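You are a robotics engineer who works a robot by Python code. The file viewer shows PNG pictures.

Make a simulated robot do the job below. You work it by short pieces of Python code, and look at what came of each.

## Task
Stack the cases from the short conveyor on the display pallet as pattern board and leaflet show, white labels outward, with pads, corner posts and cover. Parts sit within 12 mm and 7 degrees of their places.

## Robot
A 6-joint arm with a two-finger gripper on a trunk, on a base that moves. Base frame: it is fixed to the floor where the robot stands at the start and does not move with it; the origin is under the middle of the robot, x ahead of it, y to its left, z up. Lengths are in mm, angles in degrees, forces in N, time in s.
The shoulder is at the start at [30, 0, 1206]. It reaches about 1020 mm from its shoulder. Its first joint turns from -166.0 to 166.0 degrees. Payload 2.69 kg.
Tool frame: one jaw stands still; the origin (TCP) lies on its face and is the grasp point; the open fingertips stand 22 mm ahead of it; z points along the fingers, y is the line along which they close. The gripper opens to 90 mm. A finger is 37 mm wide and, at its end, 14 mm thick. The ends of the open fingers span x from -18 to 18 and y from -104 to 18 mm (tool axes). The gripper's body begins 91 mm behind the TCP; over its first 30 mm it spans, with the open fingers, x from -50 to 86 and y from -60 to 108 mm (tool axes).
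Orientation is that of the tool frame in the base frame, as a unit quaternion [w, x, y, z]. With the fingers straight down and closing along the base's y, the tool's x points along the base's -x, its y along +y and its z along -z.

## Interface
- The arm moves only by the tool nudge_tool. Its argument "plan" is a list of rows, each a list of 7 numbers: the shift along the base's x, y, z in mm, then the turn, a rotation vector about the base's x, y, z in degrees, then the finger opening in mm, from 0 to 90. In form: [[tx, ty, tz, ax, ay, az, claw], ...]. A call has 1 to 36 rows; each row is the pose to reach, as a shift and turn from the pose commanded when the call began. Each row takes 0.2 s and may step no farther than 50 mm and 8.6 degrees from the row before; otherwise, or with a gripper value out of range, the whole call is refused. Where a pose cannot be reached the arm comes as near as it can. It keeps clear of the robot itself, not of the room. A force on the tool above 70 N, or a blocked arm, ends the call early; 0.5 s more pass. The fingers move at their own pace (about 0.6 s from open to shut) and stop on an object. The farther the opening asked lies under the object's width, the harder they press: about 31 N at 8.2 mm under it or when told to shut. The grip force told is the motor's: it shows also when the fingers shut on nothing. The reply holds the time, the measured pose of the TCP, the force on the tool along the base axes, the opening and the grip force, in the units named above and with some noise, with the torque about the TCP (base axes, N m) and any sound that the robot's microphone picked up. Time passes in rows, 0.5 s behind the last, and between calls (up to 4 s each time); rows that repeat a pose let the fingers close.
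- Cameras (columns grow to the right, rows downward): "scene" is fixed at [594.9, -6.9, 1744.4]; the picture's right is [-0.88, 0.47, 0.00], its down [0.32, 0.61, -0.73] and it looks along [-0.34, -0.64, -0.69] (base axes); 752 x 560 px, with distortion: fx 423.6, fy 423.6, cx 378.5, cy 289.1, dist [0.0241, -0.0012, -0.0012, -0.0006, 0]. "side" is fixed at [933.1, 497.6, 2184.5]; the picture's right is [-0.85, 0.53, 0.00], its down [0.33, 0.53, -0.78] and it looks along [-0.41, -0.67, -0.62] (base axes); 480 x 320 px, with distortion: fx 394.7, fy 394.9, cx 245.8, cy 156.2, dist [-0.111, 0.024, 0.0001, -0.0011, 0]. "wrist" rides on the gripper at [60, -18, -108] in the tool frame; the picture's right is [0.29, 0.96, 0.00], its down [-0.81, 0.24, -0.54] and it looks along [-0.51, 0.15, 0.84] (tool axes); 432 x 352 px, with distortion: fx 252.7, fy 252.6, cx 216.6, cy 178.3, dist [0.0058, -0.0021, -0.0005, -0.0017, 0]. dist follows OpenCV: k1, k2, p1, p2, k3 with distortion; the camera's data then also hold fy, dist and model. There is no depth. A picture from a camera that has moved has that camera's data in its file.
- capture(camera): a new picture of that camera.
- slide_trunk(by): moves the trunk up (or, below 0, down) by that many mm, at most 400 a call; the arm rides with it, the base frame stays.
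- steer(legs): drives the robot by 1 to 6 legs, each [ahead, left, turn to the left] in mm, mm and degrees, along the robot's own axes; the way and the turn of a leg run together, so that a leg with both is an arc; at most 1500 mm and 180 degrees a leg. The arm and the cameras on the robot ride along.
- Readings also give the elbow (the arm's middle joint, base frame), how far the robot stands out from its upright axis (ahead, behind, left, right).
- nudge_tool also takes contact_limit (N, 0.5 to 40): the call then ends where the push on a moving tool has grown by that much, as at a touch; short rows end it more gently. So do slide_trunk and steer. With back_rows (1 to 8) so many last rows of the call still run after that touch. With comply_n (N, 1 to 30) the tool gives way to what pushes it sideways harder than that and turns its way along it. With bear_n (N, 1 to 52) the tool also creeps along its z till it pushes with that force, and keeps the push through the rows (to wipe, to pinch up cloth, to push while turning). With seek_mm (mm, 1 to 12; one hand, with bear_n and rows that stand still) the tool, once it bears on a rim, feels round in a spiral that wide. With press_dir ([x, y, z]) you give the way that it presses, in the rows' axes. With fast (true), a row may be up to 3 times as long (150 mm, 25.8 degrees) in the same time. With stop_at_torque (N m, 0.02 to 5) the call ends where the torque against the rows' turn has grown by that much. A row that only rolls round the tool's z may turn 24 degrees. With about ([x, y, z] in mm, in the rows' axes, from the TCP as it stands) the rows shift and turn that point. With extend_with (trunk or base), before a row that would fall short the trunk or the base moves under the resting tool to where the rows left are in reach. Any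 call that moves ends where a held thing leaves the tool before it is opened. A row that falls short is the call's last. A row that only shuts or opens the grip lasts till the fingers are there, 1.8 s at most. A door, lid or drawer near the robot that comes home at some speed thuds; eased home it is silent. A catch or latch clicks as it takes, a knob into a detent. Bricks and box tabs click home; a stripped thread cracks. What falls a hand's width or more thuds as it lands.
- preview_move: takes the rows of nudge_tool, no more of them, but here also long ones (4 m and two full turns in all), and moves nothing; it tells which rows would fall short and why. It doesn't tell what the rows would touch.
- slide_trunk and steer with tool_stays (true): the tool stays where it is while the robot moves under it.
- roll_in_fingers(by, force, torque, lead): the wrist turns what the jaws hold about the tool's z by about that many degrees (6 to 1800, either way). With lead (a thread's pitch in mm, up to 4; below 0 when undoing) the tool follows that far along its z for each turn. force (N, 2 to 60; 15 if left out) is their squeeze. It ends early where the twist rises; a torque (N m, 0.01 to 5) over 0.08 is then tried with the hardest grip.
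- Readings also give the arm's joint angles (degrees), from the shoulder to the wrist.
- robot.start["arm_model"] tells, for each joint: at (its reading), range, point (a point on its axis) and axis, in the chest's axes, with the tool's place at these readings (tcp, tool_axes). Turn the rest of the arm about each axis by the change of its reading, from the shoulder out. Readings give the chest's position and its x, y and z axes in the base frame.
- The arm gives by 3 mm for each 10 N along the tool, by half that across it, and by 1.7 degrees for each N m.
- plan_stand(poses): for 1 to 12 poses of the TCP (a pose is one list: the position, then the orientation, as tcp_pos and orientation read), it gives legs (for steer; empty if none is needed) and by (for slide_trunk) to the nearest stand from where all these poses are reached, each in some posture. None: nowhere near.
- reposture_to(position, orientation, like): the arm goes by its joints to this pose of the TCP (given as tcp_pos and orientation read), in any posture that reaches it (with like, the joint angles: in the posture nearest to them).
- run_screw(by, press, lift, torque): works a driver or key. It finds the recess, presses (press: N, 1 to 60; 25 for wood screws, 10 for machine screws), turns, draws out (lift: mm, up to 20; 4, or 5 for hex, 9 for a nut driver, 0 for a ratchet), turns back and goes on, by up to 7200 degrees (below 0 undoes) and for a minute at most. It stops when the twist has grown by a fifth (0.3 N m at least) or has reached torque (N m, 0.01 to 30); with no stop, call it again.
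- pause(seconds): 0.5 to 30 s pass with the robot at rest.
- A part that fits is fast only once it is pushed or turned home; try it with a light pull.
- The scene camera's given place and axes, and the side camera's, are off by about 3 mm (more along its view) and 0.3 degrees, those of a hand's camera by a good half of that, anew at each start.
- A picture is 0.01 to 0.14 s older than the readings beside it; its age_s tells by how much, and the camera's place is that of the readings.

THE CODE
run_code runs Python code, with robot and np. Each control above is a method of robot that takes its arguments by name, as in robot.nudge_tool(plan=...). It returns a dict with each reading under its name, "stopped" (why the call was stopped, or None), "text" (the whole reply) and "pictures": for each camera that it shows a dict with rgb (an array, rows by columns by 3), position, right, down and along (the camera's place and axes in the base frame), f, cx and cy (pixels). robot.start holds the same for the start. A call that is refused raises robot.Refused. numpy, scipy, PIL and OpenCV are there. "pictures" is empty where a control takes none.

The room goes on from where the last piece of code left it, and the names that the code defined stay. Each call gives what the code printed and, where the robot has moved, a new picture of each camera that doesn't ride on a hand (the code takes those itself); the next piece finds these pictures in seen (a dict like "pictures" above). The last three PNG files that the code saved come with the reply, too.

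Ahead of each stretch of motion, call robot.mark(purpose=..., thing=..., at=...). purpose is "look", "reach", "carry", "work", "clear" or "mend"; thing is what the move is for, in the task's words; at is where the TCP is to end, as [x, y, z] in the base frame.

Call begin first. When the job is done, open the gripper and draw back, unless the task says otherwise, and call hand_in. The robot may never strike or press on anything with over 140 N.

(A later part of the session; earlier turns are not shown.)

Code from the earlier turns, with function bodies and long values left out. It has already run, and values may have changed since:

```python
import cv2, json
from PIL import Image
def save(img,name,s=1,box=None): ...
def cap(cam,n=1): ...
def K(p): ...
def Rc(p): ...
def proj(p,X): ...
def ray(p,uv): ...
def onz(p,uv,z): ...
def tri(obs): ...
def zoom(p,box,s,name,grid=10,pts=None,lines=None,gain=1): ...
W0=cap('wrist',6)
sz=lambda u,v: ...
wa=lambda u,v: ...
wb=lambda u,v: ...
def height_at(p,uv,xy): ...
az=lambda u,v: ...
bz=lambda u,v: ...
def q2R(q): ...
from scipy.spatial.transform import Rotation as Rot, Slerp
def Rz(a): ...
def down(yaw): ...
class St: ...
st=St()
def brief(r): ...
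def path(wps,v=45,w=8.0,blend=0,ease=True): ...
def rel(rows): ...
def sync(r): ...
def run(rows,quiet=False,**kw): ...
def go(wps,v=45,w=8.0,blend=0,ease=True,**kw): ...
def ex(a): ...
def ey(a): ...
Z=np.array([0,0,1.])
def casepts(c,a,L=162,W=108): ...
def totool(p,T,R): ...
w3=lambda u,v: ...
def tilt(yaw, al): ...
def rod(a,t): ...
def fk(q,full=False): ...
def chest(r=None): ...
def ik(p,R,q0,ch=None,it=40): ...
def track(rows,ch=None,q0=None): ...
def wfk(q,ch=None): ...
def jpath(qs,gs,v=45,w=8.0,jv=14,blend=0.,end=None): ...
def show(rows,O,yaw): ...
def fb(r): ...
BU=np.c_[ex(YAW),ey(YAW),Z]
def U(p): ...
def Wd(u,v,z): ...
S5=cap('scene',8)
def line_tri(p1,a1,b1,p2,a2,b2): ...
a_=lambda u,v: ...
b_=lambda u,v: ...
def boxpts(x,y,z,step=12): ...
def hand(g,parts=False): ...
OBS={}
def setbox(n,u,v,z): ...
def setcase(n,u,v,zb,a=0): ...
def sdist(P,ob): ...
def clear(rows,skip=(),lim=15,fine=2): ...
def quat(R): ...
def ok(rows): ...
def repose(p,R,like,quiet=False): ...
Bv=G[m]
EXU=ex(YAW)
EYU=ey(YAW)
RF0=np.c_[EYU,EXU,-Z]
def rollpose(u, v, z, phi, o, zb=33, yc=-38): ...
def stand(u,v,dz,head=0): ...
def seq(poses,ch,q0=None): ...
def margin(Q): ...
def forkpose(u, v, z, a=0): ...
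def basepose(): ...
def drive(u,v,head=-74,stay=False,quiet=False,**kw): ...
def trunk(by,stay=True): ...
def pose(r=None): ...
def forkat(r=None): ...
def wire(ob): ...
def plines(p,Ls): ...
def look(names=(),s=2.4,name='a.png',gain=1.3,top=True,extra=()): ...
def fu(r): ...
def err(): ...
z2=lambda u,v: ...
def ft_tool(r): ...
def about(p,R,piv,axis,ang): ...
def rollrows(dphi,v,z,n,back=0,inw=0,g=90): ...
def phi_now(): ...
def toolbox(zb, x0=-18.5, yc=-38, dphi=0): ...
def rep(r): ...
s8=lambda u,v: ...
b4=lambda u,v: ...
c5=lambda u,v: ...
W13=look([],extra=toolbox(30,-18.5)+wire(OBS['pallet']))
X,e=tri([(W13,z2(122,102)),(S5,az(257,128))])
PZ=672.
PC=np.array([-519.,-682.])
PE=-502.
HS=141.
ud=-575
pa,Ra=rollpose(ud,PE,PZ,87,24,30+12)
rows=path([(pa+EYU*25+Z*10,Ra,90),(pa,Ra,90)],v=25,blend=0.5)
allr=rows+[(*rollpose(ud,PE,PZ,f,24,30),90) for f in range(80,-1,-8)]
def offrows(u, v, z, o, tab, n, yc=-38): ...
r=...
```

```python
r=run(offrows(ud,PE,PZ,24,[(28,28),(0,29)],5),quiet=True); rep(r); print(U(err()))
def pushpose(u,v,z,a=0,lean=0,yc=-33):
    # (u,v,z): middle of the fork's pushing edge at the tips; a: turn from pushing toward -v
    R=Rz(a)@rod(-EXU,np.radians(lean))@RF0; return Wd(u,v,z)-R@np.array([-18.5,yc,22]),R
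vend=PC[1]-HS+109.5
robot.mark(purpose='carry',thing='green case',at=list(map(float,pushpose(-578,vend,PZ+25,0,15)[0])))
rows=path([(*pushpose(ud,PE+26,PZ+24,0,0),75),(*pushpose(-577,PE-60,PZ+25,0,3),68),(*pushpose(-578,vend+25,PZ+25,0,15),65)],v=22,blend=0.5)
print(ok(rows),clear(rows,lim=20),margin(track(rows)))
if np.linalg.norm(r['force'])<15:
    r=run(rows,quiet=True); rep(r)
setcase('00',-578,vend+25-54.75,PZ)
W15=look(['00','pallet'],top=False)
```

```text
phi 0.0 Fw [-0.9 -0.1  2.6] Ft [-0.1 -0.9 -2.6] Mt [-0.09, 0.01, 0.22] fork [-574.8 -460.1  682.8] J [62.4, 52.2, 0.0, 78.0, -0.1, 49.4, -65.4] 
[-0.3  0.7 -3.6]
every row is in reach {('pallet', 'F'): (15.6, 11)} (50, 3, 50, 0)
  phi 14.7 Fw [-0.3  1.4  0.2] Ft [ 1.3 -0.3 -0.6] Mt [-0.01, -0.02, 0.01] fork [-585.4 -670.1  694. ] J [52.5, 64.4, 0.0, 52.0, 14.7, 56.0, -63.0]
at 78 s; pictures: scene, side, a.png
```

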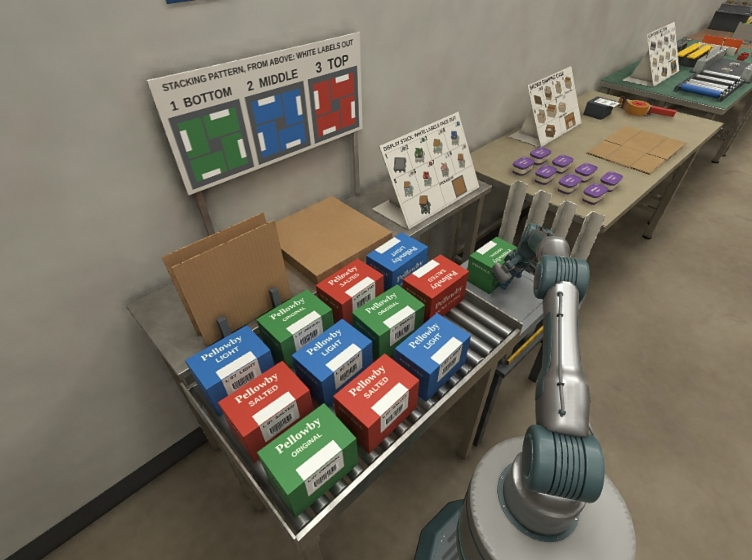

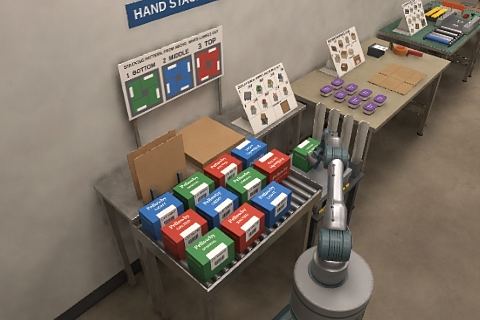

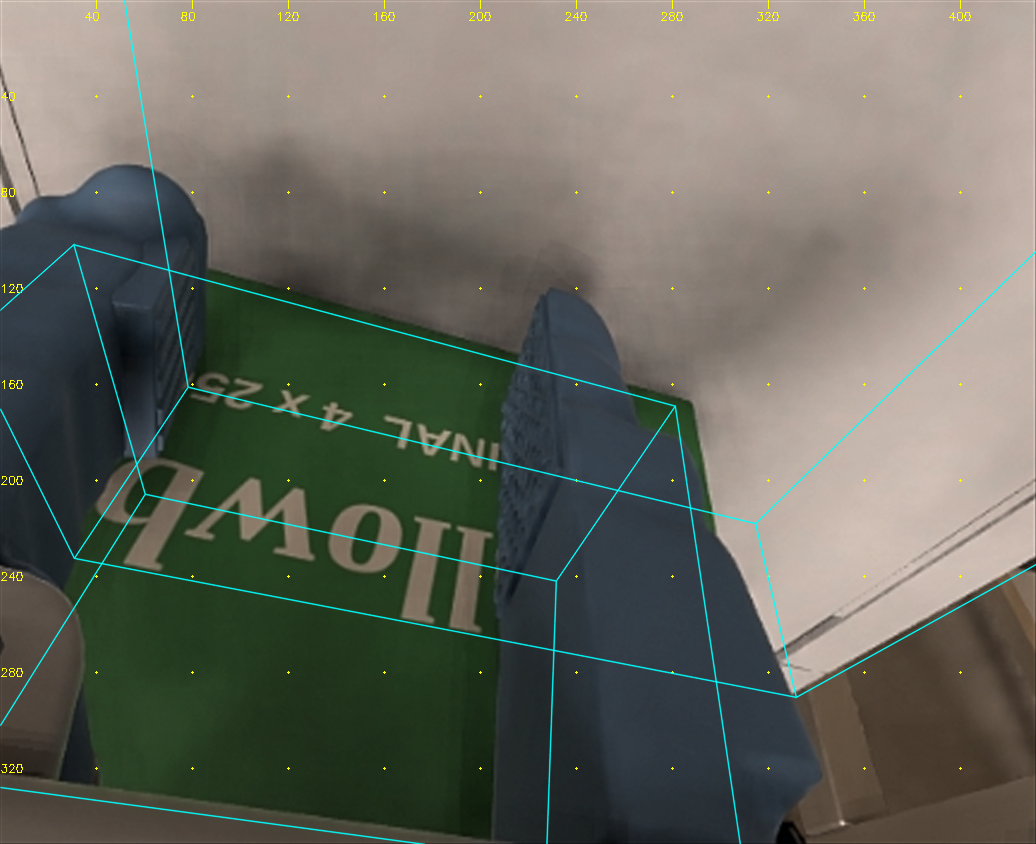

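```python
P=U(onz(W15,[z2(693,400),z2(208,268)],PZ)); print(P)
du=(PC[0]-HS+163)-P[0,0]; dv=vend-P[:,1].mean(); print(du,dv)
r=go([(st.p+EXU*du+EYU*dv,st.R,65)],v=12,quiet=True); rep(r)
W16=cap('wrist',2)
robot.mark(purpose='clear',thing='green case',at=list(map(float,forkpose(-480,-600,960)[0])))
rows=path([(st.p+EYU*35+Z*25,st.R,65),(*forkpose(-500,-610,880),70),(*forkpose(-470,-590,985),70)],v=45,blend=0.7); setcase('00',PC[0]-HS+81.5,vend-54.75,PZ); print(clear(rows,lim=20))
r=run(rows,quiet=True); rep(r)
W17=look(['00','pallet'],top=True)
```

```text
[[-492.7 -685.   672. ]
 [-627.1 -684.8  672. ]]
-4.321245817669876 -28.592495174523606
  phi 14.7 Fw [0.5 4.4 1.8] Ft [ 3.8  0.5 -2.9] Mt [-0.03, 0.02, 0.04] fork [-589.2 -700.4  694.8] J [50.8, 69.3, 0.0, 41.6, 13.7, 60.9, -59.9] 
{('pallet', 'F'): (19.2, 0), ('00', 'F'): (2.3, 0), ('00', 'M'): (4.4, 0), ('00', 'blob'): (6.3, 0)}
  phi 0.2 Fw [ 0.6 -0.5  0.7] Ft [-0.5  0.6 -0.7] Mt [0.02, -0.02, -0.0] fork [-471.6 -590.8  983.9] J [47.8, 33.9, 0.0, 63.2, 0.1, 82.7, -51.3]
at 82 s; pictures: scene, side, a.png
```

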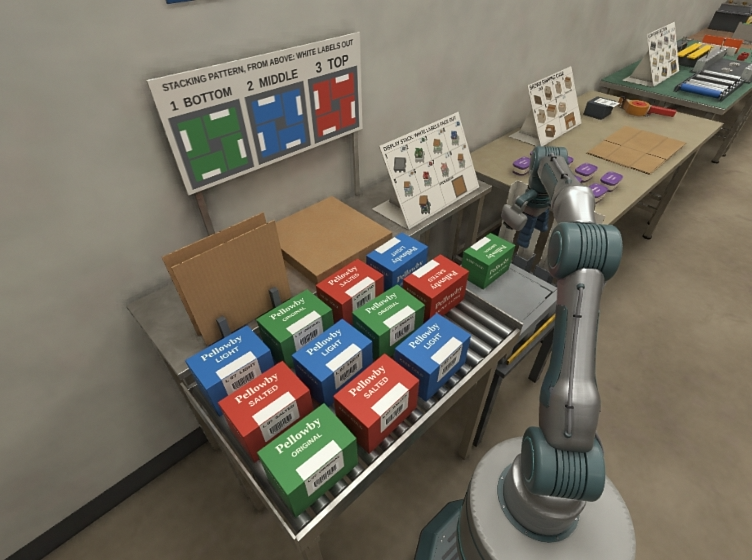

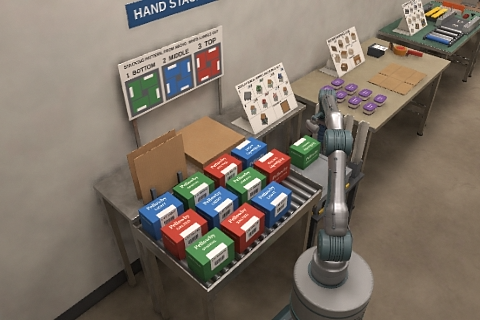

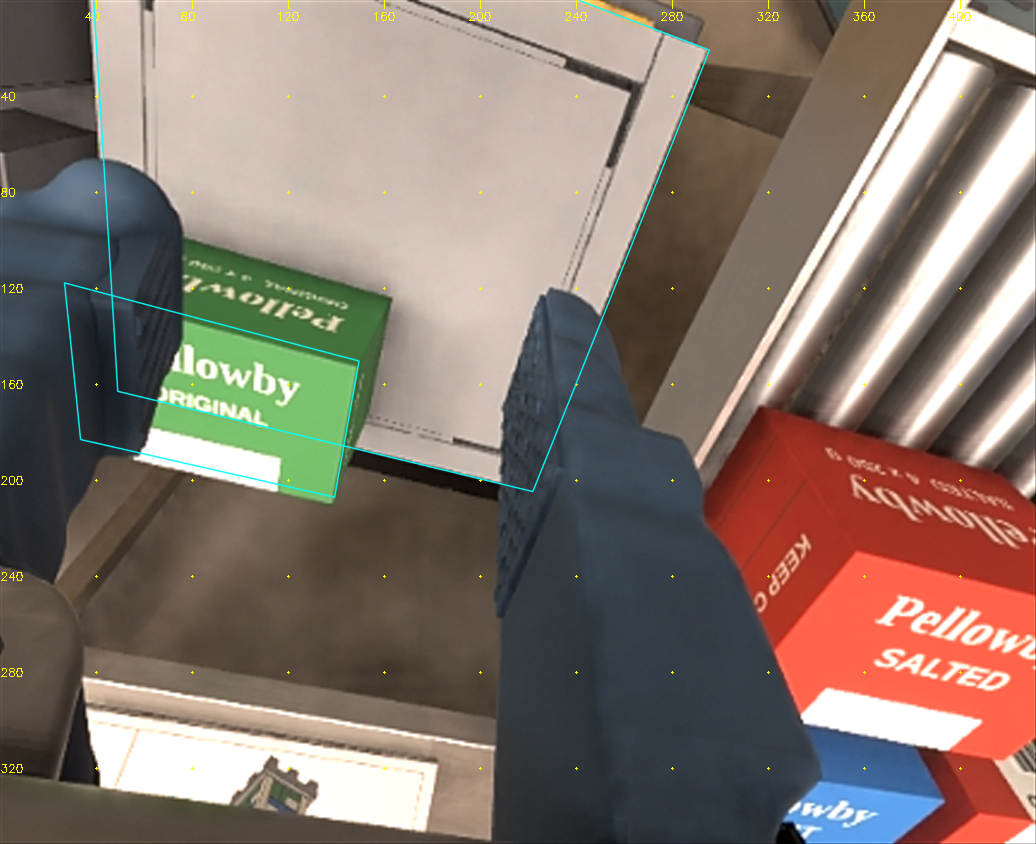

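```python
print('case bottom corner',U(onz(W17,z2(391,298),PZ)),'top',U(onz(W17,[z2(359,361),z2(332,502)],785)),U(onz(W17,[z2(359,361),z2(332,502)],787)))
print('slot corner out',U(onz(W17,[z2(643,85),z2(567,57),z2(614,168),z2(453,443),z2(709,50),z2(145,5)],PZ))[:,:2],'in',U(onz(W17,[z2(631,90),z2(564,65),z2(606,166),z2(454,438),z2(153,8)],PZ))[:,:2])
for n,uv,zs in [('wall base',(1150/2.8,910/2.8),[0]),('A leg foot',(1072/2.8,790/2.8),[0]),('gray table',(1000/2.8,842/2.8),[0,400,800]),('white bench',(548/2.8,822/2.8),[0,400,800]),('white bench2',(345/2.8,818/2.8),[0,400,800])]:
    print(n,[U(onz(W0,uv,z))[0] for z in zs])
print('neighbour table',[U(onz(S5,(720,123),z))[0] for z in(800,860)],[U(onz(S5,(604,226),z))[0] for z in(800,860)],U(onz(S5,(647,238),0)))
zoom(W0,(100,255,432,352),3.6,'a.png',20,gain=1.5)
```

```text
case bottom corner [[-497.4 -717.2  672. ]] top [[-496.6 -714.   785. ]
 [-497.7 -827.9  785. ]] [[-496.4 -712.9  787. ]
 [-497.4 -826.1  787. ]]
slot corner out [[-370.4 -531.4]
 [-421.3 -531.2]
 [-369.9 -582.2]
 [-421.5 -832.4]
 [-338.9 -502.2]
 [-669.7 -580.1]] in [[-376.6 -536.2]
 [-421.7 -535.8]
 [-375.5 -582.6]
 [-421.9 -827.1]
 [-665.2 -580.3]]
wall base [array([2363. , 1507.5,    0. ])]
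A leg foot [array([1671. ,  967.2,    0. ])]
gray table [array([1947.5,  830. ,    0. ]), array([1303.5,  438.4,  400. ]), array([659.5,  46.7, 800. ])]
white bench [array([1850.4, -657.9,    0. ]), array([1234.9, -611.9,  400. ]), array([ 619.5, -566. ,  800. ])]
white bench2 [array([ 1833.2, -1301.3,     0. ]), array([ 1222.8, -1066.1,   400. ]), array([ 612.4, -830.9,  800. ])]
neighbour table [array([-2347.4,  -540.6,   800. ]), array([-2162. ,  -517.1,   860. ])] [array([-988.5, -539.6,  800. ]), array([-889.4, -516.1,  860. ])] [[-2376.9  -586.5     0. ]]
at 82 s; pictures: a.png
```

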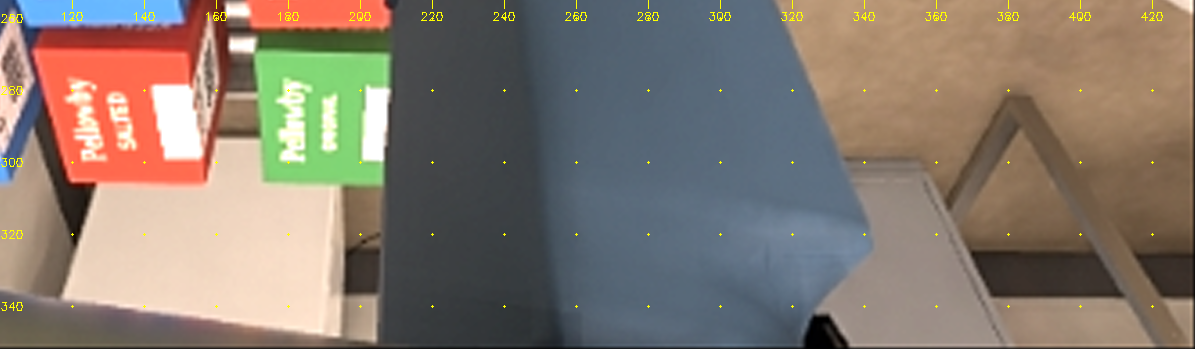

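```python
PC=np.array([-520.3,-681.7]); HS=140.
setcase('00',-578.7,-770.7,PZ)
robot.mark(purpose='reach',thing='green case',at=list(map(float,forkpose(391,-637,863)[0])))
r=drive(935,-160,-76)
rows=path([(*forkpose(388,-637,968),75)]); print(clear(rows,lim=20))
r=run(rows,quiet=True); rep(r)
W18=look(['03','13','23','02'])
```

```text
t 86.7 tcp [599.0, -459.3, 1004.5] F [0.3, 0.8, 0.7] M [-0.01, -0.01, 0.01] open 69.6 0.1 J [47.8, 33.9, 0.0, 63.3, 0.1, 82.5, -51.3] stop None
  base [ 941.9 -170.1] -76.6 tcp [ 449.2 -606.6 1004.5]
{}
  phi -0.1 Fw [ 0.2 -0.2 -0.1] Ft [-0.2  0.2  0.1] Mt [-0.04, -0.0, -0.0] fork [ 390.  -634.9  970.1] J [47.1, 40.7, 0.0, 53.6, 0.1, 85.6, -50.0]
at 87 s; pictures: scene, side, a.png
```

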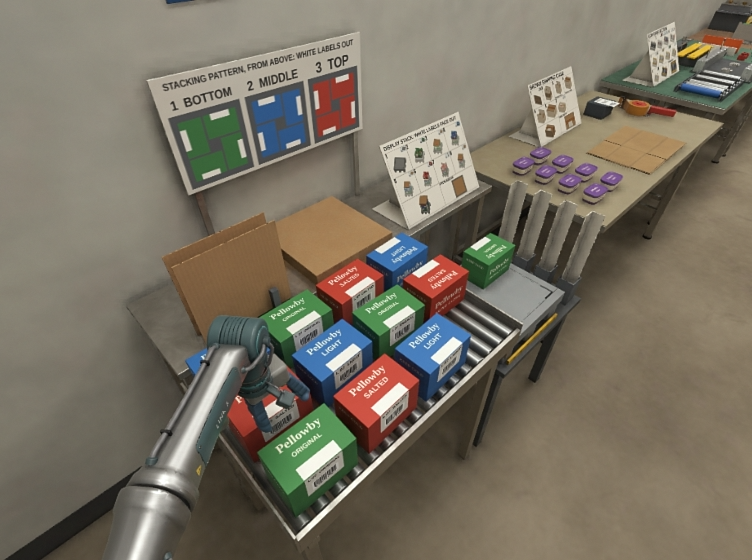

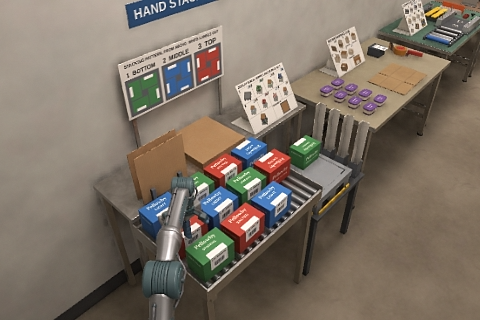

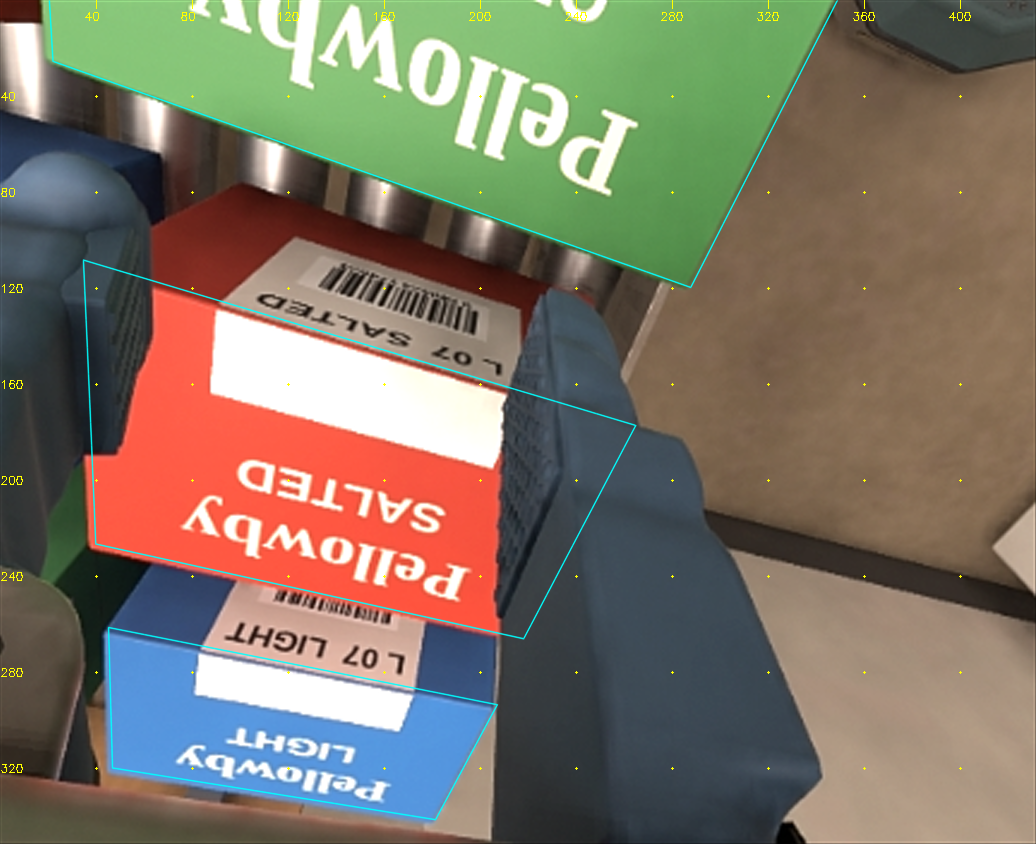

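```python
class Halt(Exception): pass
def chk(r,fmax=16,msg=''):
    if r['stopped'] or np.linalg.norm(r['force'])>fmax: rep(r); print(r['stopped']); raise Halt(msg)
def must(rows,skip=(),lim=3,show=False):
    t=ok(rows); c=clear(rows,skip=skip,lim=lim if not show else 20)
    if show: print('  clear',c)
    bad={k:v for k,v in c.items() if v[0]<lim and v[1]>0}
    if not t.startswith('every') or bad: print(t,bad); raise Halt('path')
def cdims(n):
    c,h,a=OBS[n]; a4=(a+45)%90-45; lng=abs(((a+90)%180)-90)<45
    return c[0],c[1],a4,(54.75 if lng else 81.5),lng   # u, v, small yaw, half depth along v, long side to the front
def fpose(u,v,z,a=0,yc=-33):
    R=Rz(a)@RF0; return Wd(u,v,z)-R@np.array([0,yc,22]),R
def push_out(n,thing,gap=5,uend=None,tipz=863):
    u,v,a,hd,lng=cdims(n); o=24 if lng else 46; g=70 if lng else 60; yc=-33 if lng else -28
    d=Rz(a)@np.array([0,-(hd+18.5+gap),0]); uend=u if uend is None else uend
    pa,Ra=fpose(u+d[0],v+d[1],tipz,a,yc); vf=-469+o; pb,Rb=fpose(uend,vf-2*hd-18.5,tipz,0,yc)
    robot.mark(purpose='reach',thing=thing,at=list(map(float,pa)))
    top=pa+Z*(945-tipz); e=err()
    rows=path([(top+e,Ra,g),(pa+e,Ra,g)],v=35); must(rows,lim=1.5)
    r=run(rows,quiet=True); chk(r,4,'descent')
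    robot.mark(purpose='carry',thing=thing,at=list(map(float,pb)))
    r=go([(pb,Rb,g)],v=16,quiet=True); chk(r,9,'push'); rep(r)
    p,R=pose(); fk_=U(p+R@np.array([0,yc,22])); vf=fk_[1]+18.5+2*hd
    OBS[n]=(np.array([uend,vf-hd,822+56.5]),OBS[n][1],OBS[n][2]-a); print('  face at',round(vf,1))
def over_front(n,thing):
    u,v,a,hd,lng=cdims(n); g=90 if lng else 66; yc=-38 if lng else -31; vf=v+hd
    p4,R4=fpose(u,vf+18.5+3.5,840,0,yc)
    robot.mark(purpose='reach',thing=thing,at=list(map(float,p4)))
    z0=forkat()[2]; up=st.p-EYU*4; up[2]=955+22
    rows=path([(up,st.R,st.g),(p4+EYU*8+Z*115,R4,g),(p4+EYU*3+Z*60,R4,g),(p4,R4,g)],v=42,blend=0.45); must(rows,lim=1)
    r=run(rows,quiet=True); chk(r,4,'front'); e=err()
    r=run([(st.p+np.r_[e[:2],0]*min(1,d/8)-EYU*min(1,d/8)-Z*d,st.R,g) for d in np.arange(4,25,4)],contact_limit=2.5,quiet=True); rep(r)
    if not r['stopped'] or not 823<forkat()[2]<833: raise Halt('toe')
def roll_on(n,thing,press=2.5):
    u,v,a,hd,lng=cdims(n); g=st.g
    robot.mark(purpose='carry',thing=thing,at=list(map(float,rollpose(u,-400,830,88,24,30)[0])))
    p,R=st.p-Z*press,st.R; rows=[(p,R,g)]
    for dphi,pv,pz,back in [(3,-479,821,0),(4,-479,821,0),(5,-479,821,0),(6,-473,819,0),(7,-473,819,0),(7,-470,818,0),(7,-470,818,0)]:
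        p,R=about(p,R,Wd(0,pv,pz),-EXU,dphi); rows.append((p,R,g))
    r=run(rows,quiet=True); rep(r); chk(r,14,'roll 1')
    if ft_tool(r)[0][0]<1.5: raise Halt('case does not lean on the fork')
    rows=[]
    for dphi,back in [(5,.5),(6,.5),(7,.7),(7,.8),(7,1.5),(6,4),(5,8),(4,12),(2,14),(0,14),(0,9),(0,3)]:
        p,R=about(p,R,Wd(0,-469,818),-EXU,dphi) if back<10 and dphi>0 else (p,rod(-EXU,np.radians(dphi))@R); p=p-R[:,2]*back; rows.append((p,R,g))
    t=ok(rows)
    if not t.startswith('every'): print(t); raise Halt('reach')
    r=run(rows,quiet=True); rep(r); chk(r,14,'roll 2'); del OBS[n]
    F,M=ft_tool(r); print('  weight',F[0].round(1),'CoM y,z',(-M[2]/F[0]*1000).round(0),(M[1]/F[0]*1000).round(0))
setcase('03',390.5,-559.5,822,-1.9); setcase('13',389.5,-716.5,822,-1.6)
push_out('03','green case',gap=5); over_front('03','green case'); roll_on('03','green case')
W19=look([],extra=toolbox(30,-18.5))
```

```text
phi 0.2 Fw [-1.  -4.1  1.4] Ft [-4.1 -1.  -1.4] Mt [0.15, 0.09, -0.17] fork [ 387.  -573.4  866.3] J [51.5, 36.6, 0.0, 76.8, 0.1, 66.0, -54.7] 
  face at -445.4
  phi 0.3 Fw [-0.6  1.4  1. ] Ft [ 1.4 -0.6 -1. ] Mt [-0.11, -0.05, 0.03] fork [ 390.7 -424.7  827. ] J [63.7, 28.8, 0.0, 96.9, 0.5, 53.9, -66.5] stopped in row 6: the force on the tool changed by as much as was asked; the commanded pose now lies on the row's line, as far along as the tool got
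  phi 39.2 Fw [-1.5  5.6 -3.2] Ft [ 6.4 -1.5 -1.1] Mt [-0.03, 0.04, 0.41] fork [ 388.9 -429.3  792. ] J [79.9, 32.0, 0.0, 109.0, 56.2, 49.0, -124.4] 
  phi 88.6 Fw [  0.2  -0.1 -11.7] Ft [11.7  0.1  0.3] Mt [-0.02, -0.29, 0.39] fork [ 391.9 -391.   776.9] J [95.0, 56.4, 0.0, 105.6, 82.6, 91.0, -161.7] 
  weight 11.7 CoM y,z -33.0 -25.0
at 99 s; pictures: scene, side, a.png
```

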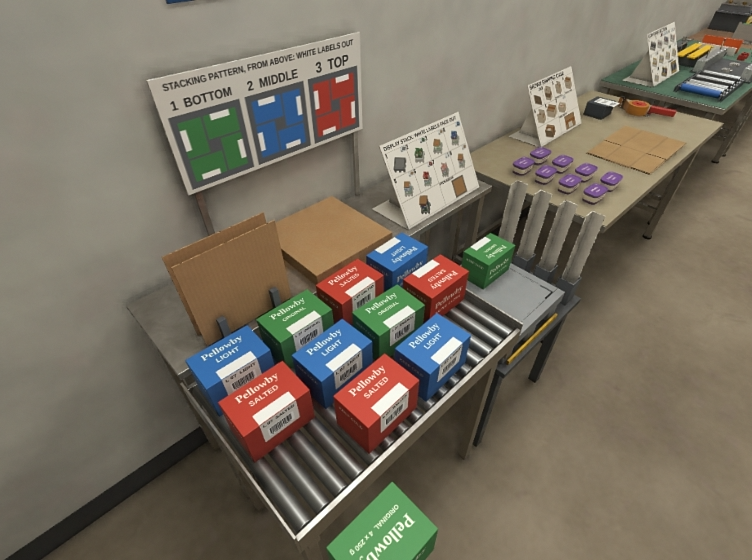

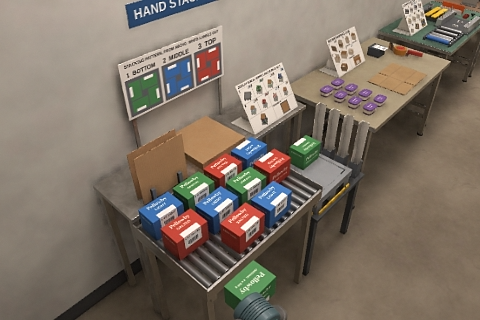

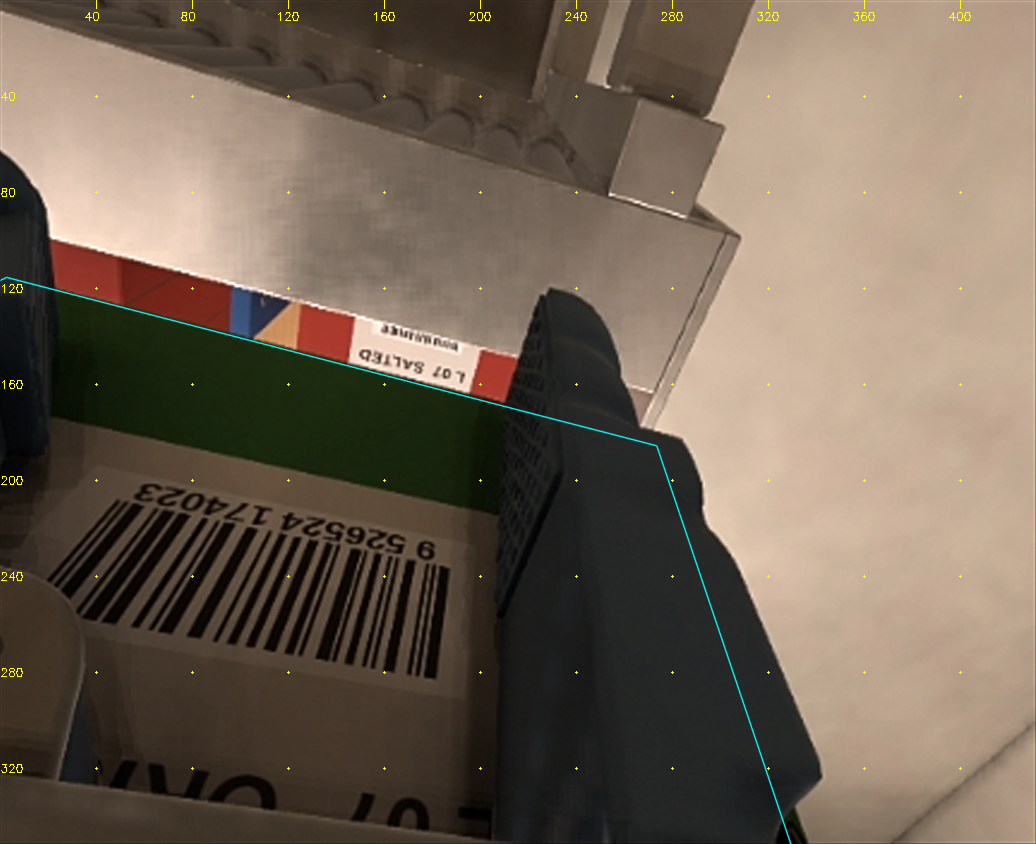

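```python
HL,HW=81.5,54.75
def rot2(a): a=np.radians(a); return np.array([[np.cos(a),-np.sin(a)],[np.sin(a),np.cos(a)]])
CORN=np.array([(HL,HW),(HL,-HW),(-HL,-HW),(-HL,HW)])
def need(cor,sgn,face):
    # force angle to the face's inward normal and where its line crosses the face (along the face, ccw tangent)
    r=CORN-np.array(cor); v=sgn*np.c_[-r[:,1],r[:,0]]; v/=np.linalg.norm(v,axis=1)[:,None]+1e-9
    F=v.sum(0)/4; M=(CORN[:,0]*v[:,1]-CORN[:,1]*v[:,0]).sum()/4
    n=rot2(face)@np.array([1,0]); t=rot2(face+90)@np.array([1,0]); h=HL if face%180==0 else HW
    Fn=-F@n; Ft=F@t
    return round(np.degrees(np.arctan2(Ft,Fn))),round((M-h*Ft)/Fn)
def arc(c,cor,ang,n):
    p=np.array(c[:2]); o=p+rot2(c[2])@np.array(cor)
    return [np.r_[o+rot2(ang*k/n)@(p-o),c[2]+ang*k/n] for k in range(1,n+1)]
def line(c,d,n): return [np.array(c)+(np.array(d)-np.array(c))*k/n for k in range(1,n+1)]
def outline(c,n=12):
    C=np.vstack([CORN,CORN[:1]]); P=np.vstack([np.linspace(a,b,n*2) for a,b in zip(C[:-1],C[1:])]); return P@rot2(c[2]).T+c[:2]
def cclear(cs,zb,skip=()):
    res={}
    for c in cs:
        P=outline(np.array(c)); 
        for n,ob in OBS.items():
            if n in skip or ob[0][2]+ob[1][2]<zb+3 or ob[0][2]-ob[1][2]>zb+112: continue
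            d=sdist(np.c_[P,np.full(len(P),ob[0][2])],(ob[0],ob[1]+[0,0,500],ob[2])).min()
            if d<40: res[n]=min(res.get(n,99),round(float(d),1))
    return res
for cor in[(-90,-45),(-100,-30),(-110,-30),(-110,-45),(-120,-30),(-130,-30)]: print('long',cor,need(cor,-1,90))
for cor in[(40,-130),(50,-110),(60,-100),(60,-120),(50,-140),(30,-160)]: print('short',cor,need(cor,-1,180))
for u0 in(-485,-495):
  for a1 in(40,48):
    c0=np.array([u0,PE+24-HW,0]); s1=arc(c0,(-105,-35),-a1,6); s2=arc(s1[-1],(55,-120),-(90-a1),6)
    print(u0,a1,s1[-1],s2[-1],cclear(s1+s2,PZ))
```

```text
long (-90, -45) (-15, -69)
long (-100, -30) (-10, -70)
long (-110, -30) (-11, -52)
long (-110, -45) (-19, -31)
long (-120, -30) (-11, -40)
long (-130, -30) (-11, -32)
short (40, -130) (-12, -43)
short (50, -110) (-16, -46)
short (60, -100) (-20, -41)
short (60, -120) (-19, -30)
short (50, -140) (-15, -31)
short (30, -160) (-9, -36)
-485 40 [-487.1 -608.4  -40. ] [-402.1 -680.7  -90. ] {'00': 33.8}
-485 48 [-493.7 -622.4  -48. ] [-426.1 -688.5  -90. ] {'00': 9.3}
-495 40 [-497.1 -608.4  -40. ] [-412.1 -680.7  -90. ] {'00': 25.4}
-495 48 [-503.7 -622.4  -48. ] [-436.1 -688.5  -90. ] {'00': 1.2}
at 99 s; pictures: none, as the robot has not moved
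```

```python
def roll_off(n,u,ve,z,lng,thing,a0=0,o=None,ph0=85):
    o=o or (24 if lng else 46); yc=-38 if lng else -31; g=st.g
    rp=lambda f,zb:(*rollpose(u,ve,z,f,o,zb,yc),g)
    robot.mark(purpose='carry',thing=thing,at=list(map(float,rp(0,29)[0])))
    pa,Ra,_=rp(ph0,44)
    rows=path([(pa+EYU*30+Z*8,Ra,g),(pa,Ra,g)],v=28,blend=0.6)
    T=np.array([(0,29.5),(28,29),(50,31),(70,35),(ph0,44)])
    r2=[rp(f,np.interp(f,T[:,0],T[:,1])) for f in np.linspace(ph0,44,8)[1:]]
    r3=[rp(f,np.interp(f,T[:,0],T[:,1])) for f in (38,31,24,17,11,5,1,0)]
    must(rows+r2+r3,lim=2); print('  joints',margin(track(rows+r2+r3)))
    r=run(rows+r2,quiet=True); rep(r); chk(r,16,'off 1')
    r=run(r3,quiet=True); rep(r); chk(r,16,'off 2')
    p,R=pose(); f=U(p+R@np.array([-18,yc,22]))
    setcase(n,f[0],f[1]-(HW if lng else HL),z,a0); print('  case at',OBS[n][0])
def handmask(p,g,grow=4):
    T,R=pose(); mk=np.zeros(p['rgb'].shape[:2],np.uint8)
    if p['f']<300:
        th=np.radians(np.interp(g,[0,45,70,90],[-25,3,19,33])); pv=np.array([0,-52,-80.])
        M=boxpts((-21,21),(-16,12),(0,112),8)@rod(np.array([1.,0,0]),th).T+pv
        for H in(boxpts((-20,20),(-1,17),(0,23),8),boxpts((-20,20),(-1,27),(-85,0),8),M):
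            Y=(T+H@R.T); k=((Y-p['position'])@p['along'])>25
            cv2.fillConvexPoly(mk,cv2.convexHull(proj(p,Y[k]).clip(-2000,2000).astype(np.int32)),1)
        cv2.fillPoly(mk,[np.array([(0,230),(38,240),(45,322),(432,345),(432,352),(0,352)]),np.array([(205,180),(290,180),(345,322),(330,352),(203,352)])],1)
    else:
        for H in hand(g,True).values(): cv2.fillConvexPoly(mk,cv2.convexHull(proj(p,T+H@R.T).astype(np.int32)),1)
        c,C=chest(); _,_,pts,_=fk(st.last['joint angles'],True); pts=c+pts@C.T
        for a,b in zip(pts[:-1],pts[1:]):
            for t in np.linspace(0,1,8):
                X=a+(b-a)*t; d=(X-p['position'])@p['along']
                if d>100: cv2.circle(mk,tuple(proj(p,X)[0].clip(-2000,2000).astype(int).tolist()),int(75*p['f']/d),1,-1)
    return cv2.dilate(mk,np.ones((grow,grow),np.uint8))>0
def raybox(o,D,ob):
    c,h,a=ob; oo=(U(o)-c)@Rz(a); dd=U(D)@Rz(a); dd[np.abs(dd)<1e-9]=1e-9
    t1=(-h+1.5-oo)/dd;t2=(h-1.5-oo)/dd; tn=np.minimum(t1,t2).max(1); tf=np.maximum(t1,t2).min(1)
    return (tn<tf)&(tn<0.995)&(tf>0)
from scipy.ndimage import map_coordinates
from scipy.optimize import least_squares
def fit(n,pics,wins=(9,4,2.5),verbose=True):
    c,h,a=OBS[n]; x=np.array([c[0],c[1],a],float); E=[]
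    sg=[(-1,-1),(-1,1),(1,1),(1,-1)]
    for i in range(4):
        A_,B_=sg[i],sg[(i+1)%4]; E+=[((*A_,1),(*B_,1)),((*A_,-1),(*B_,-1)),((*A_,-1),(*A_,1))]
    ts=np.linspace(.06,.94,22)[:,None]
    L=np.vstack([h*(np.array(A_)+(np.array(B_)-np.array(A_))*ts) for A_,B_ in E]); Dv=np.vstack([np.tile((np.array(B_)-np.array(A_))*.5,(len(ts),1)) for A_,B_ in E])
    Wp=lambda x,L:(L@Rz(x[2]).T+[x[0],x[1],c[2]])@BU.T
    for win in wins:
        ob=[]
        for p in pics:
            if 'hm' not in p: p['hm']=handmask(p,st.last['opening'])
            X=Wp(x,L); D=X-p['position']; dep=D@p['along']; m=dep>30
            m&=~raybox(p['position'],D,(np.array([x[0],x[1],c[2]]),h,x[2]))
            for k,o_ in OBS.items():
                if k!=n and k not in('posts','plate'): m&=~raybox(p['position'],D,o_)
            Y=D@Rc(p).T; m&=(np.abs(Y[:,0])<1.1*dep)&(np.abs(Y[:,1])<dep)
            if m.sum()<3: continue
            uv=proj(p,X[m]); t=proj(p,Wp(x,L[m]+Dv[m]))-uv; t/=np.linalg.norm(t,axis=1)[:,None]+1e-9; nn=np.c_[-t[:,1],t[:,0]]
            H_,W_=p['hm'].shape; ins=(uv[:,0]>3)&(uv[:,0]<W_-4)&(uv[:,1]>3)&(uv[:,1]<H_-4)
            ins[ins]&=~p['hm'][uv[ins,1].round().astype(int),uv[ins,0].round().astype(int)]
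            im=p['rgb'].astype(float); im=np.log(im+25)
            for Lk,q,nk,dk in zip(L[m][ins],uv[ins],nn[ins],dep[m][ins]):
                wpx=max(1.5,win*p['f']/dk); s=np.arange(-wpx-1,wpx+1.01,.25); xy=q+s[:,None]*nk
                pr=np.array([map_coordinates(im[...,k],xy[:,::-1].T,order=1,mode='nearest') for k in range(3)])
                gd=np.linalg.norm(pr[:,8:]-pr[:,:-8],axis=0); sm=s[4:-4]; j=(gd*np.exp(-.5*(sm/wpx)**2)).argmax()
                if gd[j]<.12 or j in(0,len(gd)-1): continue
                k=slice(max(0,j-4),j+5); ww=np.maximum(gd[k]-.6*gd[j],0); ob.append((p,Lk,q+nk*(ww@sm[k]/ww.sum()),nk))
        if len(ob)<12: print('  fit',n,'too few edges'); return None
        grp=[(p,np.array([o[1] for o in ob if o[0] is p]),np.array([o[2] for o in ob if o[0] is p]),np.array([o[3] for o in ob if o[0] is p])) for p in pics if any(o[0] is p for o in ob)]
        x0=x.copy(); f=lambda x:np.r_[np.concatenate([((proj(p,Wp(x,Lk))-q)*nk).sum(1) for p,Lk,q,nk in grp]),(x-x0)*.03]
        sol=least_squares(f,x,loss='cauchy',f_scale=1.0); x=sol.x
    res=np.abs(f(x)[:-3]); OBS[n]=(np.array([x[0],x[1],c[2]]),h,x[2])
    if verbose: print('  fit',n,x,'moved',x-[c[0],c[1],a],'n',len(res),'inl %.2f'%(res<1.2).mean())
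    return x
r=drive(92,-170,-76); rep(r)
roll_off('03',-498,PE,PZ,True,'green case')
```

```text
t 125.8 tcp [-283.8, -473.9, 778.2] F [-0.1, 0.7, -10.2] M [-0.15, -0.46, 0.04] open 88.5 0.1 J [95.0, 56.3, 0.0, 105.7, 82.6, 90.9, -161.7] stop None
  base [ 107.  -169.8] -76.0 tcp [-403.4 -377.3  778.2]
  phi 88.6 Fw [  0.1   0.7 -10.2] Ft [10.2 -0.  -0.4] Mt [-0.05, -0.27, 0.4] fork [-441.3 -399.6  777.2] J [95.0, 56.3, 0.0, 105.7, 82.6, 90.9, -161.7] 
  joints (10, 6, 37, 0)
  phi 44.3 Fw [ 0.4  8.  -1.3] Ft [ 6.6  0.3 -4.7] Mt [0.26, -0.1, 0.51] fork [-496.9 -464.2  648.8] J [79.9, 54.0, 0.0, 96.8, 69.7, 47.3, -139.0] 
  phi 0.3 Fw [1.4 2.1 0.7] Ft [ 2.1  1.4 -0.7] Mt [0.04, -0.07, -0.08] fork [-498.7 -460.2  681.5] J [63.7, 47.9, 0.0, 87.1, 0.5, 44.7, -65.7] 
  case at [-498.7 -532.9  728.5]
at 131 s; pictures: scene, side
```

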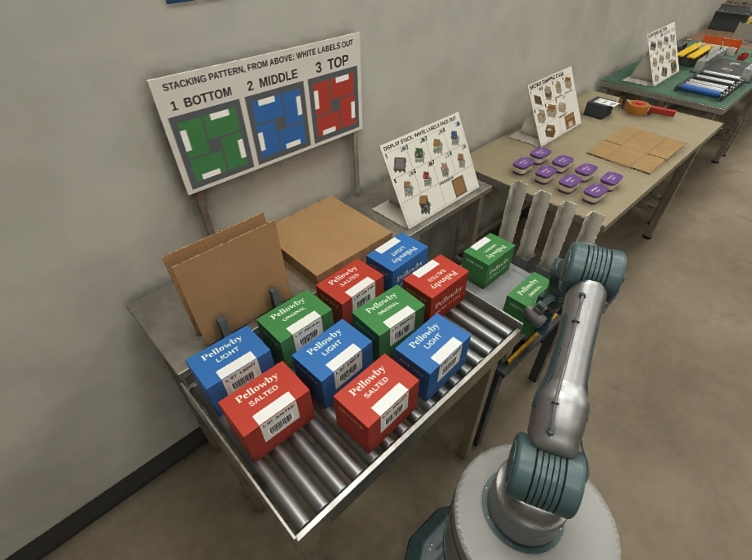

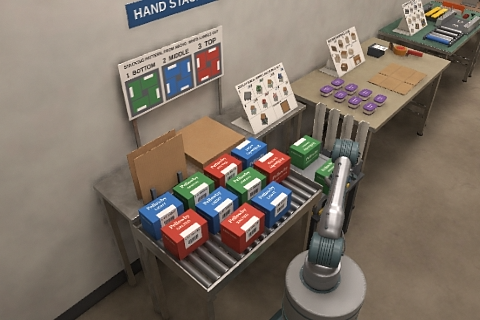

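```python
def tp(c,face,s,z,gap=0,yc=-33,flip=False,lean=0):
    # tool pose with the fork's side against a face of the case at pose c; flip: push with the camera side
    n=rot2(c[2]+face)@np.array([1,0]); h=HL if face%180==0 else HW; a=c[2]+face-90+(180 if flip else 0)
    R=Rz(a)@rod(-EXU,np.radians(-lean if flip else lean))@RF0; t=rot2(a)@np.array([1,0]); q=np.array(c[:2])+n*(h+gap)+t*s
    return Wd(q[0],q[1],z)-R@np.array([19.5 if flip else -17.5,yc,22]),R
def cpose(n): c,h,a=OBS[n]; return np.array([c[0],c[1],a])
def putc(n,c): OBS[n]=(np.array([c[0],c[1],OBS[n][0][2]]),OBS[n][1],c[2])
def both(): return [cap('wrist',2),cap('scene',4)]
def view(pics,names,box=None,s=5,ws=1.8,top=False):
    Ls=[]
    for n in names: Ls+=[wire(OBS[n])[1]] if top else wire(OBS[n])
    ims=[]
    for p in pics:
        if p['f']<300: zoom(p,(0,0,432,352),ws,'t.png',40,lines=plines(p,Ls),gain=1.25)
        else:
            if box is None:
                uv=proj(p,np.vstack(Ls)); c=(uv.min(0)+uv.max(0))/2; hh=max(np.ptp(uv,axis=0).max()/2+12,45); bx=(int(c[0]-hh),int(c[1]-hh),int(c[0]+hh),int(c[1]+hh))
            else: bx=box
            zoom(p,bx,352*ws/(bx[3]-bx[1]),'t.png',20,lines=plines(p,Ls),gain=1.25)
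        ims.append(np.array(Image.open('t.png')))
    import os; os.remove('t.png'); H=min(i.shape[0] for i in ims); Image.fromarray(np.hstack([i[:H] for i in ims])).save('a.png')
c0=cpose('03'); zt=PZ+24
s1=arc(c0,(-108,-33),-42,8)
rows=path([(*tp(c0,90,10,zt-6,3),80),(*tp(c0,90,27,zt,1),70)],v=20,ease=False)+[(*tp(c,90,27,zt),70) for c in s1]
print(cclear(s1,PZ,skip=['03'])); must(rows,skip=['03'],show=True)
robot.mark(purpose='carry',thing='green case',at=list(map(float,rows[-1][0])))
r=run(rows,quiet=True); rep(r); putc('03',s1[-1])
pics=both(); fit('03',pics); fit('00',pics); view(pics,['03','00'])
```

```text
{'00': 16.6}
  clear {('conv', 'blob'): (-6.6, 6), ('endstop', 'blob'): (-4.6, 6)}
every row is in reach {('conv', 'blob'): (-6.6, 6), ('endstop', 'blob'): (-4.6, 6)}
Traceback (most recent call last):
  File "code55", line 26, in <module>
    print(cclear(s1,PZ,skip=['03'])); must(rows,skip=['03'],show=True)
                                      ~~~~^^^^^^^^^^^^^^^^^^^^^^^^^^^^
  File "code52", line 9, in must
    if not t.startswith('every') or bad: print(t,bad); raise Halt('path')
                                                       ^^^^^^^^^^^^^^^^^^
Halt: path
at 131 s; pictures: scene, side
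```

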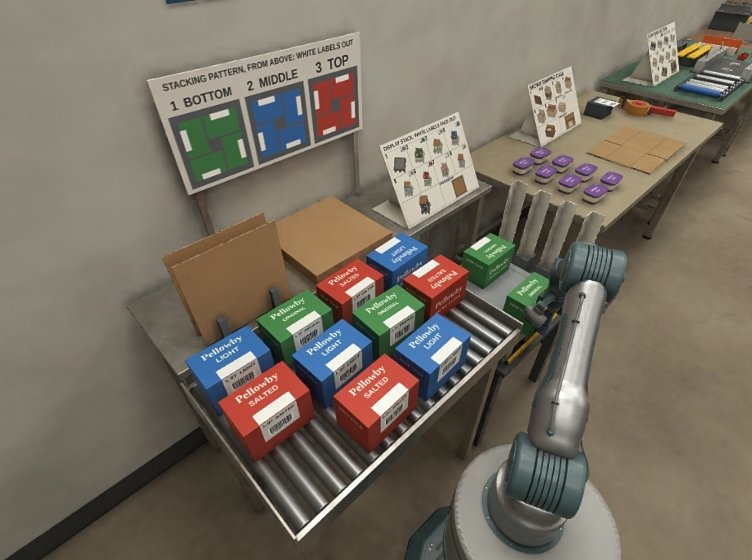

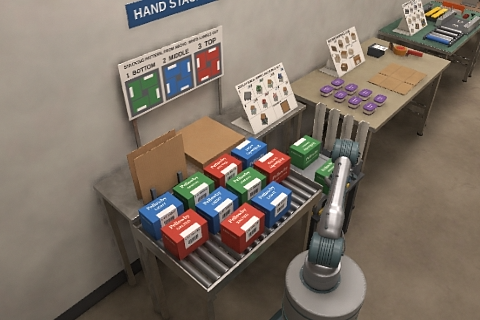

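```python
Bs=Bv[::7]; BLOB=np.vstack([Bv[(Bv[:,2]>-76)][::2],Bs,boxpts((-20,20),(50,100),(-170,-130),15)])
zt=PZ+76
rows=path([(*tp(c0,90,8,zt-30,3),80),(*tp(c0,90,27,zt,1),70)],v=28,ease=False)+[(*tp(c,90,27,zt),70) for c in s1]
must(rows,skip=['03'],show=True,lim=8)
robot.mark(purpose='carry',thing='green case',at=list(map(float,rows[-1][0])))
r=run(rows,quiet=True); rep(r); putc('03',s1[-1])
pics=both(); fit('03',pics); fit('00',pics); view(pics,['03','00'])
```

```text
clear {}
  phi -0.4 Fw [ 0.2 -0.3  0.1] Ft [-0.   0.4 -0.1] Mt [0.0, -0.04, 0.02] fork [-439.8 -571.7  751. ] J [50.6, 46.0, 0.0, 78.5, -0.2, 55.6, -10.3] 
  fit 03 [-505.7 -611.7  -39.8] moved [-1.3  1.9  2.2] n 45 inl 0.82
  fit 00 [-578.6 -775.5   -0.6] moved [ 0.1 -4.8 -0.6] n 67 inl 1.00
at 134 s; pictures: scene, side, a.png
```

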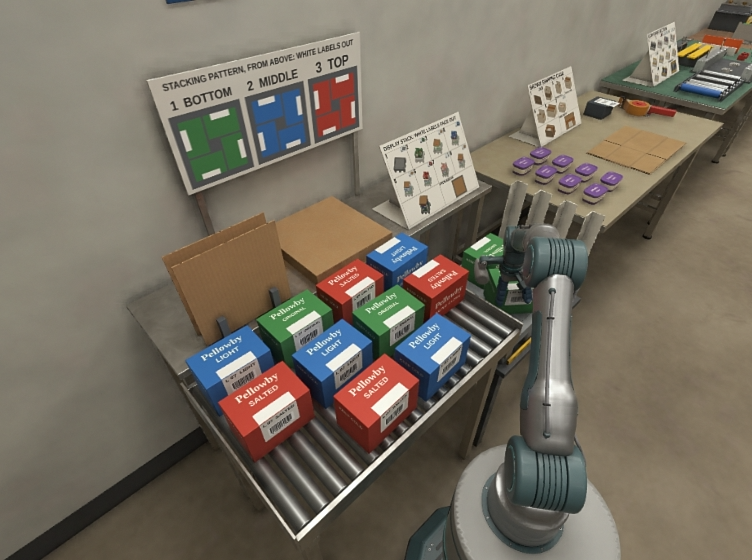

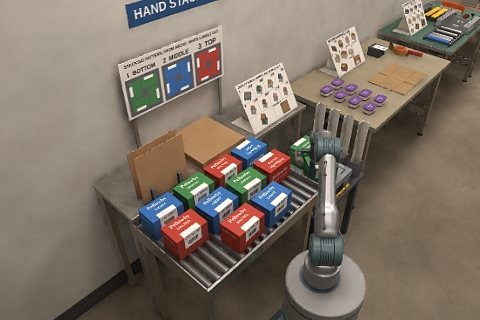

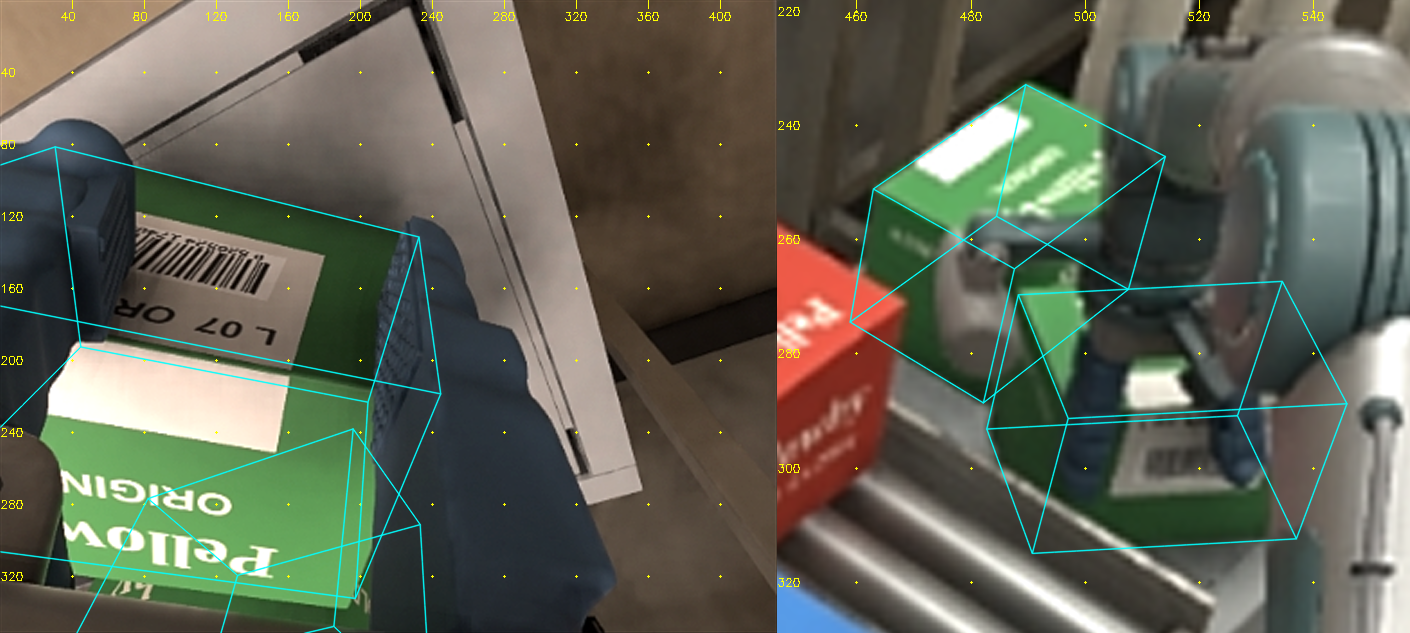

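```python
setcase('00',-578.7,-771.5,PZ,-0.3)
c1=cpose('03'); s2=arc(c1,(55,-122),-90-c1[2],9); tB=np.array([PC[0]+HS-HW,PC[1]-HS+HL,-90]); print(s2[-1],tB)
cB=tB+[1,18,0]; s3=line(s2[-1],cB,3); print(cclear(s2+s3,PZ,skip=['03']))
zt=PZ+84; yc=-30
pa,Ra=tp(c1,180,0,zt,5,yc)
Rm=Slerp([0,1],Rot.from_matrix([st.R,Ra]))(0.5).as_matrix()
rows=path([(st.p+st.R[:,0]*8+Z*48,st.R,66),(pa+Z*48+Ra[:,0]*6,Ra,62),(pa,Ra,62)],v=30,w=8.3,blend=0.8)
must(rows,lim=1.5,show=True)
rows2=[(*tp(c,180,0,zt,0,yc),62) for c in [c1]+s2+s3]; must(rows+rows2,skip=['03'],lim=5,show=True)
robot.mark(purpose='reach',thing='green case',at=list(map(float,pa)))
r=run(rows,quiet=True); chk(r,3)
robot.mark(purpose='carry',thing='green case',at=list(map(float,rows2[-1][0])))
r=run(rows2,quiet=True); rep(r); putc('03',cB)
pics=both(); fit('03',pics[:1]); view(pics,['03','00'])
```

```text
[-419.7 -685.6  -90. ] [-435.  -740.2  -90. ]
{'00': 8.1}
  clear {('03', 'F'): (-2.8, 0), ('03', 'M'): (-0.0, 0)}
  clear {('endstop', 'blob'): (7.5, 25), ('conv', 'blob'): (19.3, 25)}
  phi -0.2 Fw [0.7 2.7 0. ] Ft [2.7 0.7 0. ] Mt [-0.05, -0.03, 0.01] fork [-440.9 -622.8  755.5] J [48.5, 46.8, 0.0, 75.9, -0.1, 57.4, -50.5] 
  fit 03 [-435.7 -722.4  -89.6] moved [-1.7 -0.2  0.4] n 30 inl 0.43
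at 140 s; pictures: scene, side, a.png
```

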